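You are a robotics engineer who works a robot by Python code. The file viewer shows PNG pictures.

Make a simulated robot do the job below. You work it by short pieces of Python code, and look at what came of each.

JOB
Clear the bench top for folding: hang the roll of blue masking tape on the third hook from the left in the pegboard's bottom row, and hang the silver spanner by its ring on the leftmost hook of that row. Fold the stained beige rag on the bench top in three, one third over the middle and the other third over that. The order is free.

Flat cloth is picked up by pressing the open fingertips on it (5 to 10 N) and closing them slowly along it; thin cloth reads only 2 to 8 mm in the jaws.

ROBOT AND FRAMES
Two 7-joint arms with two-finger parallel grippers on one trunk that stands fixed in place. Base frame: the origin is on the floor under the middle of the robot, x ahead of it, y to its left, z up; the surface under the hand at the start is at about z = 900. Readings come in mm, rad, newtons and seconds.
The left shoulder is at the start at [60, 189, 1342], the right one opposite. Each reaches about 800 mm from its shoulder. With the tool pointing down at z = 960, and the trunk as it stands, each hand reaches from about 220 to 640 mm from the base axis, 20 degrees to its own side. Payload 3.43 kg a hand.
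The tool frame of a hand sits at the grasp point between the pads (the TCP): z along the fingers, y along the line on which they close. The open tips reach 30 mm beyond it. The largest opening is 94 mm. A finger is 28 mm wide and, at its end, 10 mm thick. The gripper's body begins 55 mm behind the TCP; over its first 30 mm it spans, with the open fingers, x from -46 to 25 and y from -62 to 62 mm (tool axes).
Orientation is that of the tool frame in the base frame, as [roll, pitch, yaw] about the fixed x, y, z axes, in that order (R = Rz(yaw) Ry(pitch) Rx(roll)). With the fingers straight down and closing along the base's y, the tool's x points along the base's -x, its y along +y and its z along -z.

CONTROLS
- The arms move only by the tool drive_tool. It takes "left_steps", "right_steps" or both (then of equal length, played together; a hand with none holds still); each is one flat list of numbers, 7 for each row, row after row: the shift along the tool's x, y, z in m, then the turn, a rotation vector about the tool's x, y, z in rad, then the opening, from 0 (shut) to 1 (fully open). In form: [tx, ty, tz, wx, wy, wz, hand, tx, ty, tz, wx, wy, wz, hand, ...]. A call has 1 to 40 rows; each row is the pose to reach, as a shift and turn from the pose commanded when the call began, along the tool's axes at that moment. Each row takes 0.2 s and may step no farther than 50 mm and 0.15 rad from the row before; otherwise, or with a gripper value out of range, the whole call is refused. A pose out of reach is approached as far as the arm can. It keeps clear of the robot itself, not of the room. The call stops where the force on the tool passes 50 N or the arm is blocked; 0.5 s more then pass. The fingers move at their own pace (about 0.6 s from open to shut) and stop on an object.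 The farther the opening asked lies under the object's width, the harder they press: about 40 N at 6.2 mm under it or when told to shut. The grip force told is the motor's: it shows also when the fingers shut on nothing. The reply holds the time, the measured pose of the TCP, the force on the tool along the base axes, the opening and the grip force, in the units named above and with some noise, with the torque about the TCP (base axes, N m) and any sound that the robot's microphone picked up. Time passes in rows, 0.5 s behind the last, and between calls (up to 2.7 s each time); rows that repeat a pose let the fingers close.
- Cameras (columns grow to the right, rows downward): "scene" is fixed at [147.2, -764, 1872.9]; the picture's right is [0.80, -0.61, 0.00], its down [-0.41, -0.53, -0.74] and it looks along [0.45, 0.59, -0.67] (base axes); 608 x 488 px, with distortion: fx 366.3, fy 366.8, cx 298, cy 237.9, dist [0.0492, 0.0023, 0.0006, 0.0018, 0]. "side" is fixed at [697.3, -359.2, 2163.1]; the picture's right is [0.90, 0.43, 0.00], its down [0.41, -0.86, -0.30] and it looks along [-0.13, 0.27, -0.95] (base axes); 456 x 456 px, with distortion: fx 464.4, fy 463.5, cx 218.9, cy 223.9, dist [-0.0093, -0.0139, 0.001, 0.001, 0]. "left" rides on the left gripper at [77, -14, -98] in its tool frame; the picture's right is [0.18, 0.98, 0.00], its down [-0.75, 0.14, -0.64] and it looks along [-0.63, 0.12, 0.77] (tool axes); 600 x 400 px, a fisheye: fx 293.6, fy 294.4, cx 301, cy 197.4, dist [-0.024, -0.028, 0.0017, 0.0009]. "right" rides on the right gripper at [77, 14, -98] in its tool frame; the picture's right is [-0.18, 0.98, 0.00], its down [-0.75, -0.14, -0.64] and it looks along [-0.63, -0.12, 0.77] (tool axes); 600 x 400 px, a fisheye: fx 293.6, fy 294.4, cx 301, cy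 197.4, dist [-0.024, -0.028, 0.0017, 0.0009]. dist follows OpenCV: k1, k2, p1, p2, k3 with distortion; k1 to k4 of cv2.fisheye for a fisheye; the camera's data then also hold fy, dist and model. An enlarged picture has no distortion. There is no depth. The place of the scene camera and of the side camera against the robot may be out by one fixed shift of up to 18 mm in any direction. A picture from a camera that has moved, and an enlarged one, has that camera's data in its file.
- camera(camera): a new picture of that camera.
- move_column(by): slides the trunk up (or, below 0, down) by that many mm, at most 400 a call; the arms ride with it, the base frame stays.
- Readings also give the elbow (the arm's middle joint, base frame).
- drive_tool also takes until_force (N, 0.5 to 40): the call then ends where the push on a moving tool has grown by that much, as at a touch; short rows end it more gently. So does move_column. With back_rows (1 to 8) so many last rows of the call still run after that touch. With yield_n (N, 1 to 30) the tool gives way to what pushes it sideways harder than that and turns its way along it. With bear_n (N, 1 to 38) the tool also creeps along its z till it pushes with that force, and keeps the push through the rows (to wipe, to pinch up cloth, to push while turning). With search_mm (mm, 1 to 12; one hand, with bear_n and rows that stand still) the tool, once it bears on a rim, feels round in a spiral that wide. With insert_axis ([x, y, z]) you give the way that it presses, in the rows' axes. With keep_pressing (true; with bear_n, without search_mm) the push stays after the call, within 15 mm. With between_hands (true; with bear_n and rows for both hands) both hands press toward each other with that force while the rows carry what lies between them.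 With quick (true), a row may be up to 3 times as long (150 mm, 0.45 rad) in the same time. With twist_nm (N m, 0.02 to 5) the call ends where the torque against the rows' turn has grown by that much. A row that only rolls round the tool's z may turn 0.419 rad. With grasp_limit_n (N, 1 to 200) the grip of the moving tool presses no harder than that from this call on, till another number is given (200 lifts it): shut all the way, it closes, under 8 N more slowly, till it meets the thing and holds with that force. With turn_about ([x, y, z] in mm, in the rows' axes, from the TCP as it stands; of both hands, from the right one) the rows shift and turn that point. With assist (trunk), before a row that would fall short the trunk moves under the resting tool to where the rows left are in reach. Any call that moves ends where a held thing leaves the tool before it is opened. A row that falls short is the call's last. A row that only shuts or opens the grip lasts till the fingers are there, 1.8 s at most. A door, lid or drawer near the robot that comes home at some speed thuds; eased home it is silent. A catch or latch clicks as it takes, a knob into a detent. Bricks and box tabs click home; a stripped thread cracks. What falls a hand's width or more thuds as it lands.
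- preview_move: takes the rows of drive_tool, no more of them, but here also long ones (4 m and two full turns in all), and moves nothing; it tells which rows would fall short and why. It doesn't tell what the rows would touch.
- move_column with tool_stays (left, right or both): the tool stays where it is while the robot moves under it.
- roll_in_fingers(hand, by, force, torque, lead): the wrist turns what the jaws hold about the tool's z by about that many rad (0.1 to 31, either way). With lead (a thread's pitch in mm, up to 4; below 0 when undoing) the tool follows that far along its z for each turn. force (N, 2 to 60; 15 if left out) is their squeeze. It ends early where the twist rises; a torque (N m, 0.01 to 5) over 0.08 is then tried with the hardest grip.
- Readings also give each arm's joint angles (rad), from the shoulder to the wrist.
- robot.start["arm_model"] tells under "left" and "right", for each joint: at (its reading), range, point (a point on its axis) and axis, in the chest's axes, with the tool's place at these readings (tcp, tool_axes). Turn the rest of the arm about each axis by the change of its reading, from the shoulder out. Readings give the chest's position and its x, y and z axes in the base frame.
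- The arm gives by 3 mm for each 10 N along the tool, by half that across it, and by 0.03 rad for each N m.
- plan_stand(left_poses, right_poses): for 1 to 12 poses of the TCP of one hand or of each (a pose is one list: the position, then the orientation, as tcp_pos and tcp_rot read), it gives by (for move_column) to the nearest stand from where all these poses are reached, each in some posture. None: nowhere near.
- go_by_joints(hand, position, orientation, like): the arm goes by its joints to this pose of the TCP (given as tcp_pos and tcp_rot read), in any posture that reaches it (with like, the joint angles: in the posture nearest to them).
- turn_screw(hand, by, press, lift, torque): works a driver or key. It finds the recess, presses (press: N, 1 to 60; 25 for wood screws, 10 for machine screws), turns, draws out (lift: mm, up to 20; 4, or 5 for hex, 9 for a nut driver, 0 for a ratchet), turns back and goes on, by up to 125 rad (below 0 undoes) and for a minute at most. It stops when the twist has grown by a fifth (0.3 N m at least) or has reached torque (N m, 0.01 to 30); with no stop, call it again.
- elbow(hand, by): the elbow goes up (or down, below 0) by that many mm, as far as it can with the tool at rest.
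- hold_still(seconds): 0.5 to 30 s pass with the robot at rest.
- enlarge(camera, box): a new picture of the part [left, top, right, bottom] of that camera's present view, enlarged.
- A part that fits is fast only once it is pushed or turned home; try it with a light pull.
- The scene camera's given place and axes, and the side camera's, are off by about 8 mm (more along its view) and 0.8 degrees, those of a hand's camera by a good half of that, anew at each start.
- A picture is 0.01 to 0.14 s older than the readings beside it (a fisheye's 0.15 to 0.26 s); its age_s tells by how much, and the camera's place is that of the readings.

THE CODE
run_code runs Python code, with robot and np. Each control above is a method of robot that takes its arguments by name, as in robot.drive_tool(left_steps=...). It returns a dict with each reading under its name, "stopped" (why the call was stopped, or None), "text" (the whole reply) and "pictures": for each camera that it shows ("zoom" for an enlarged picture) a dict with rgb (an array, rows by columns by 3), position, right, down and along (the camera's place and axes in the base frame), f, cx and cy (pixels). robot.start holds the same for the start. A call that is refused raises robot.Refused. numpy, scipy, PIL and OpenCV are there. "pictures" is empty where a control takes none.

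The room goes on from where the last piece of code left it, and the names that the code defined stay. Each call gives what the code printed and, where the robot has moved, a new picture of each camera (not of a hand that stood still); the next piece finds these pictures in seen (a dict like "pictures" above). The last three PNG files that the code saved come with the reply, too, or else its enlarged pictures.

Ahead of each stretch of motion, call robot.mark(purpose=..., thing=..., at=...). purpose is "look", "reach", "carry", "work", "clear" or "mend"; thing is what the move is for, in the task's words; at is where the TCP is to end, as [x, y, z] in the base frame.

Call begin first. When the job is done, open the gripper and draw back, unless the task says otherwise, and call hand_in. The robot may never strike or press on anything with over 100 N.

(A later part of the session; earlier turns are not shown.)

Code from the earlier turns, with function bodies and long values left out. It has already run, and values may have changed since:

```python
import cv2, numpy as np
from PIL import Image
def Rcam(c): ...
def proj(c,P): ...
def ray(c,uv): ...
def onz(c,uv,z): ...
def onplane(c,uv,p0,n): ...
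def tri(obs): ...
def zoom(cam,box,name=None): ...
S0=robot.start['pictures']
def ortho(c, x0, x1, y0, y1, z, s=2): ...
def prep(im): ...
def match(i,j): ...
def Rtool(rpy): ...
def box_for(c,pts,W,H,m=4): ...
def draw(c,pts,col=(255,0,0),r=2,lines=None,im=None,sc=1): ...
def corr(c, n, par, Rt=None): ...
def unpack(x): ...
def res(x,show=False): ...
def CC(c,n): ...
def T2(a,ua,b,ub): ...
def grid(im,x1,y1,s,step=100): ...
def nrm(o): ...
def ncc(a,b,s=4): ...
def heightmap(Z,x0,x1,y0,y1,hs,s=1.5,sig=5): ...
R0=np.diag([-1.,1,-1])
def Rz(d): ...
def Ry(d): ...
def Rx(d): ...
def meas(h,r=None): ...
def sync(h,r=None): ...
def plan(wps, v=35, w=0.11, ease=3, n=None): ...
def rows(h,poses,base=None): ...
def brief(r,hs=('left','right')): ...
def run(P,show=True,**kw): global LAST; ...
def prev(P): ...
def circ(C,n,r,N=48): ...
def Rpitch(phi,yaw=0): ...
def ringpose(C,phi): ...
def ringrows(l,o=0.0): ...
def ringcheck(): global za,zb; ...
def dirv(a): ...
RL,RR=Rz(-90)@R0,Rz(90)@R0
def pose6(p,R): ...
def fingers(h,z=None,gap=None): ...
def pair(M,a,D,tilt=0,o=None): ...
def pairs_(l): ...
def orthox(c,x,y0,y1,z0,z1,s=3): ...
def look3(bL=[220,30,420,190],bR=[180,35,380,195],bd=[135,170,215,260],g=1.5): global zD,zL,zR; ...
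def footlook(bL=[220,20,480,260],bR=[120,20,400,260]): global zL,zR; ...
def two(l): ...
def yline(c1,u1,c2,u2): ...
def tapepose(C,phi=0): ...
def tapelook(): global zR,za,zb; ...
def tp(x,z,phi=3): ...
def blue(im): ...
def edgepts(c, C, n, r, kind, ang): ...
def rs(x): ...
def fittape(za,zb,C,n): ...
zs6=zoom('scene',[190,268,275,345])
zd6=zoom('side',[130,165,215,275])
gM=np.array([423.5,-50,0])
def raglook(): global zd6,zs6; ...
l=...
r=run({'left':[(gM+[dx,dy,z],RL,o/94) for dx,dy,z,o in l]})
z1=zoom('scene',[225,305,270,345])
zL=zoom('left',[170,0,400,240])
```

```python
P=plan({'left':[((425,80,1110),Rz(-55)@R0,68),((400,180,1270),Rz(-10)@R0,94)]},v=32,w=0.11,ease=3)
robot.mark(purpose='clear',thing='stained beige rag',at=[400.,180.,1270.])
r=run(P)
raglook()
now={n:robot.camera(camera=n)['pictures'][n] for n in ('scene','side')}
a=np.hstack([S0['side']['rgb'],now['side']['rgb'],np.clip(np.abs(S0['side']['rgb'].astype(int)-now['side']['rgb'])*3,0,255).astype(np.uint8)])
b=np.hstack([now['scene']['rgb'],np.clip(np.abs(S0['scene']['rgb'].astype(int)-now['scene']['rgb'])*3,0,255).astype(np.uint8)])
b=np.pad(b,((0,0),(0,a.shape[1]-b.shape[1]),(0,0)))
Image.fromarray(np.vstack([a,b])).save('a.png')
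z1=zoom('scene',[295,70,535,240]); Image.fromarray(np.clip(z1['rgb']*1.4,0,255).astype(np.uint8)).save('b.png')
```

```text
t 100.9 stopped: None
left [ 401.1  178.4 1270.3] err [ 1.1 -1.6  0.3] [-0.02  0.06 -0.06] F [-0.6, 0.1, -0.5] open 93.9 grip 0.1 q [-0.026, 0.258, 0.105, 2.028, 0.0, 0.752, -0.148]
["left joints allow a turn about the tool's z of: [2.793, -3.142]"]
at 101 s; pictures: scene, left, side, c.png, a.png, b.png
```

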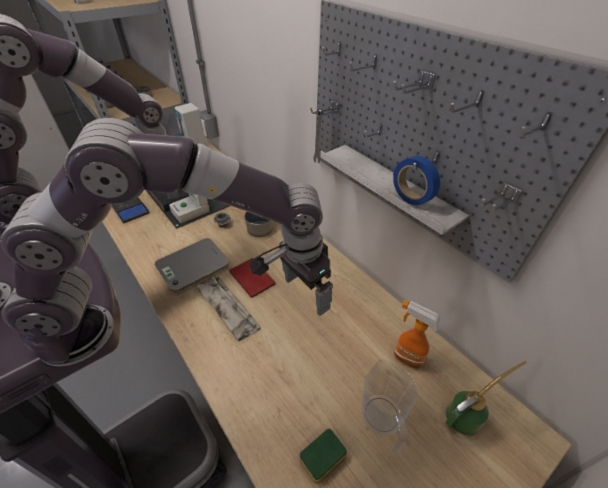

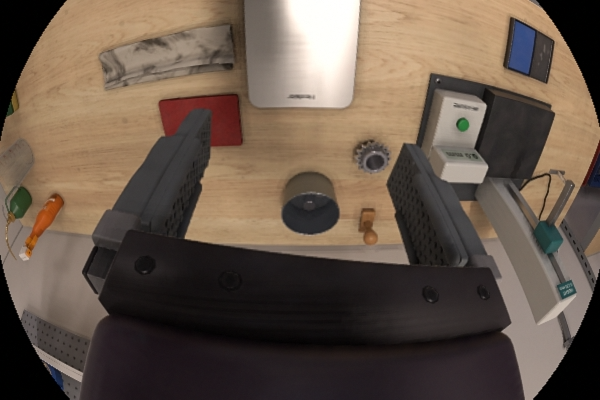

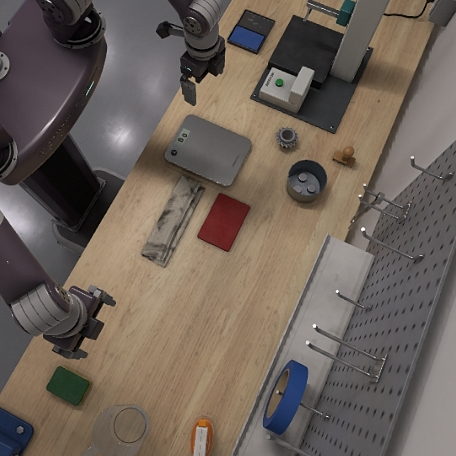

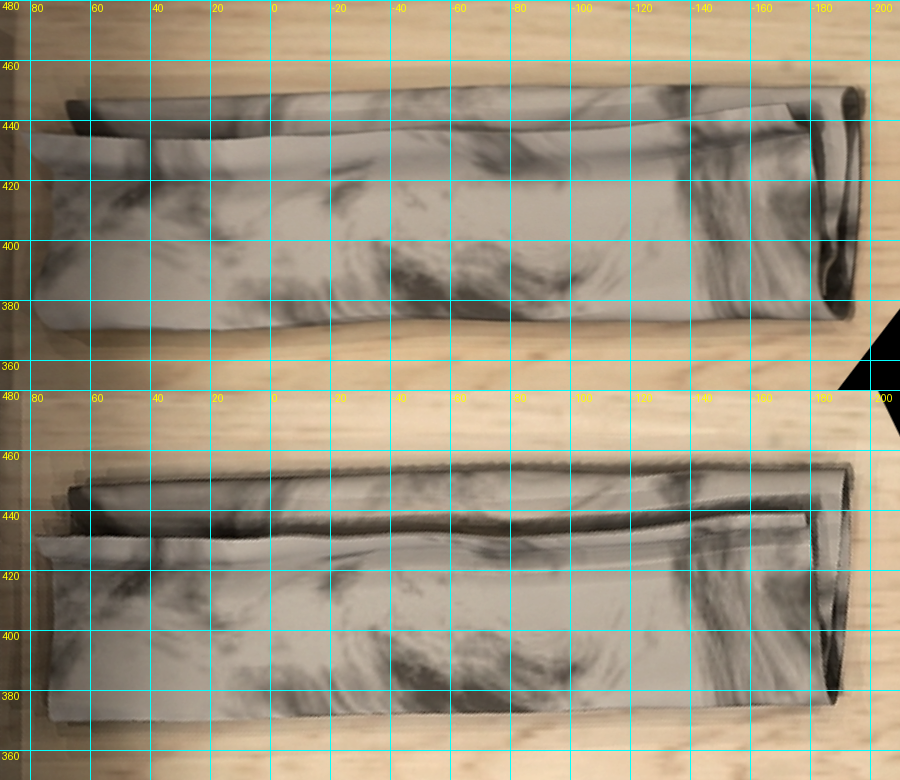

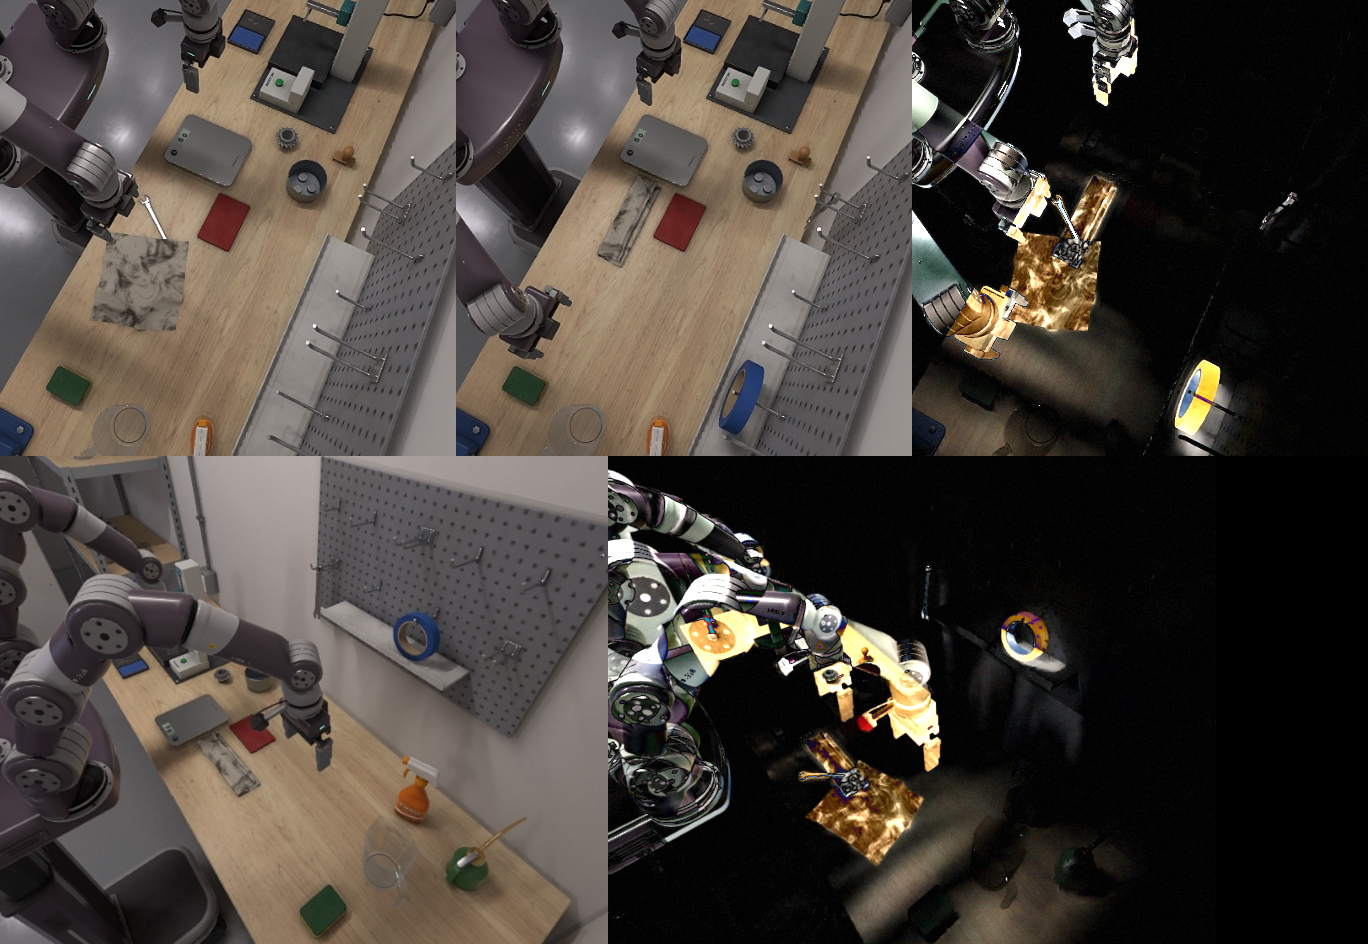

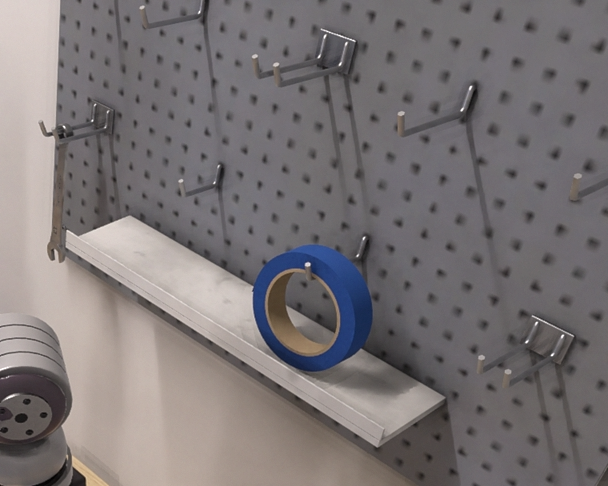

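```python
za=zoom('scene',[297,95,342,131]); zb=zoom('side',[352,174,398,220])
```

```text
at 101 s; pictures: 281_zoom.png, 282_zoom.png
```

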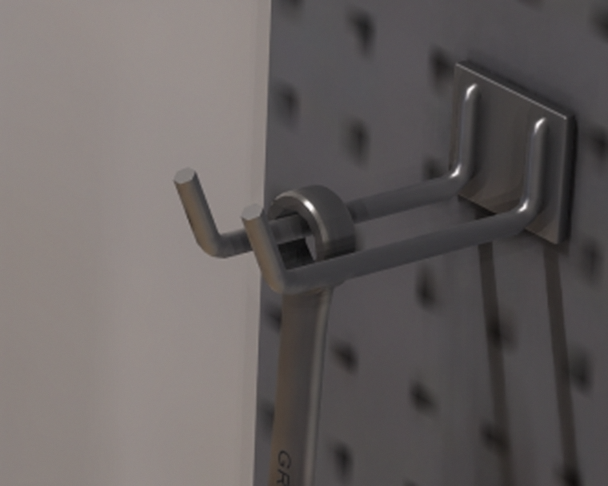

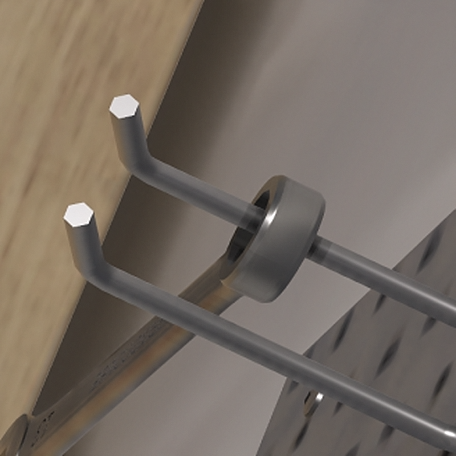

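Request:
hand_in()

```text
Handed in.
```

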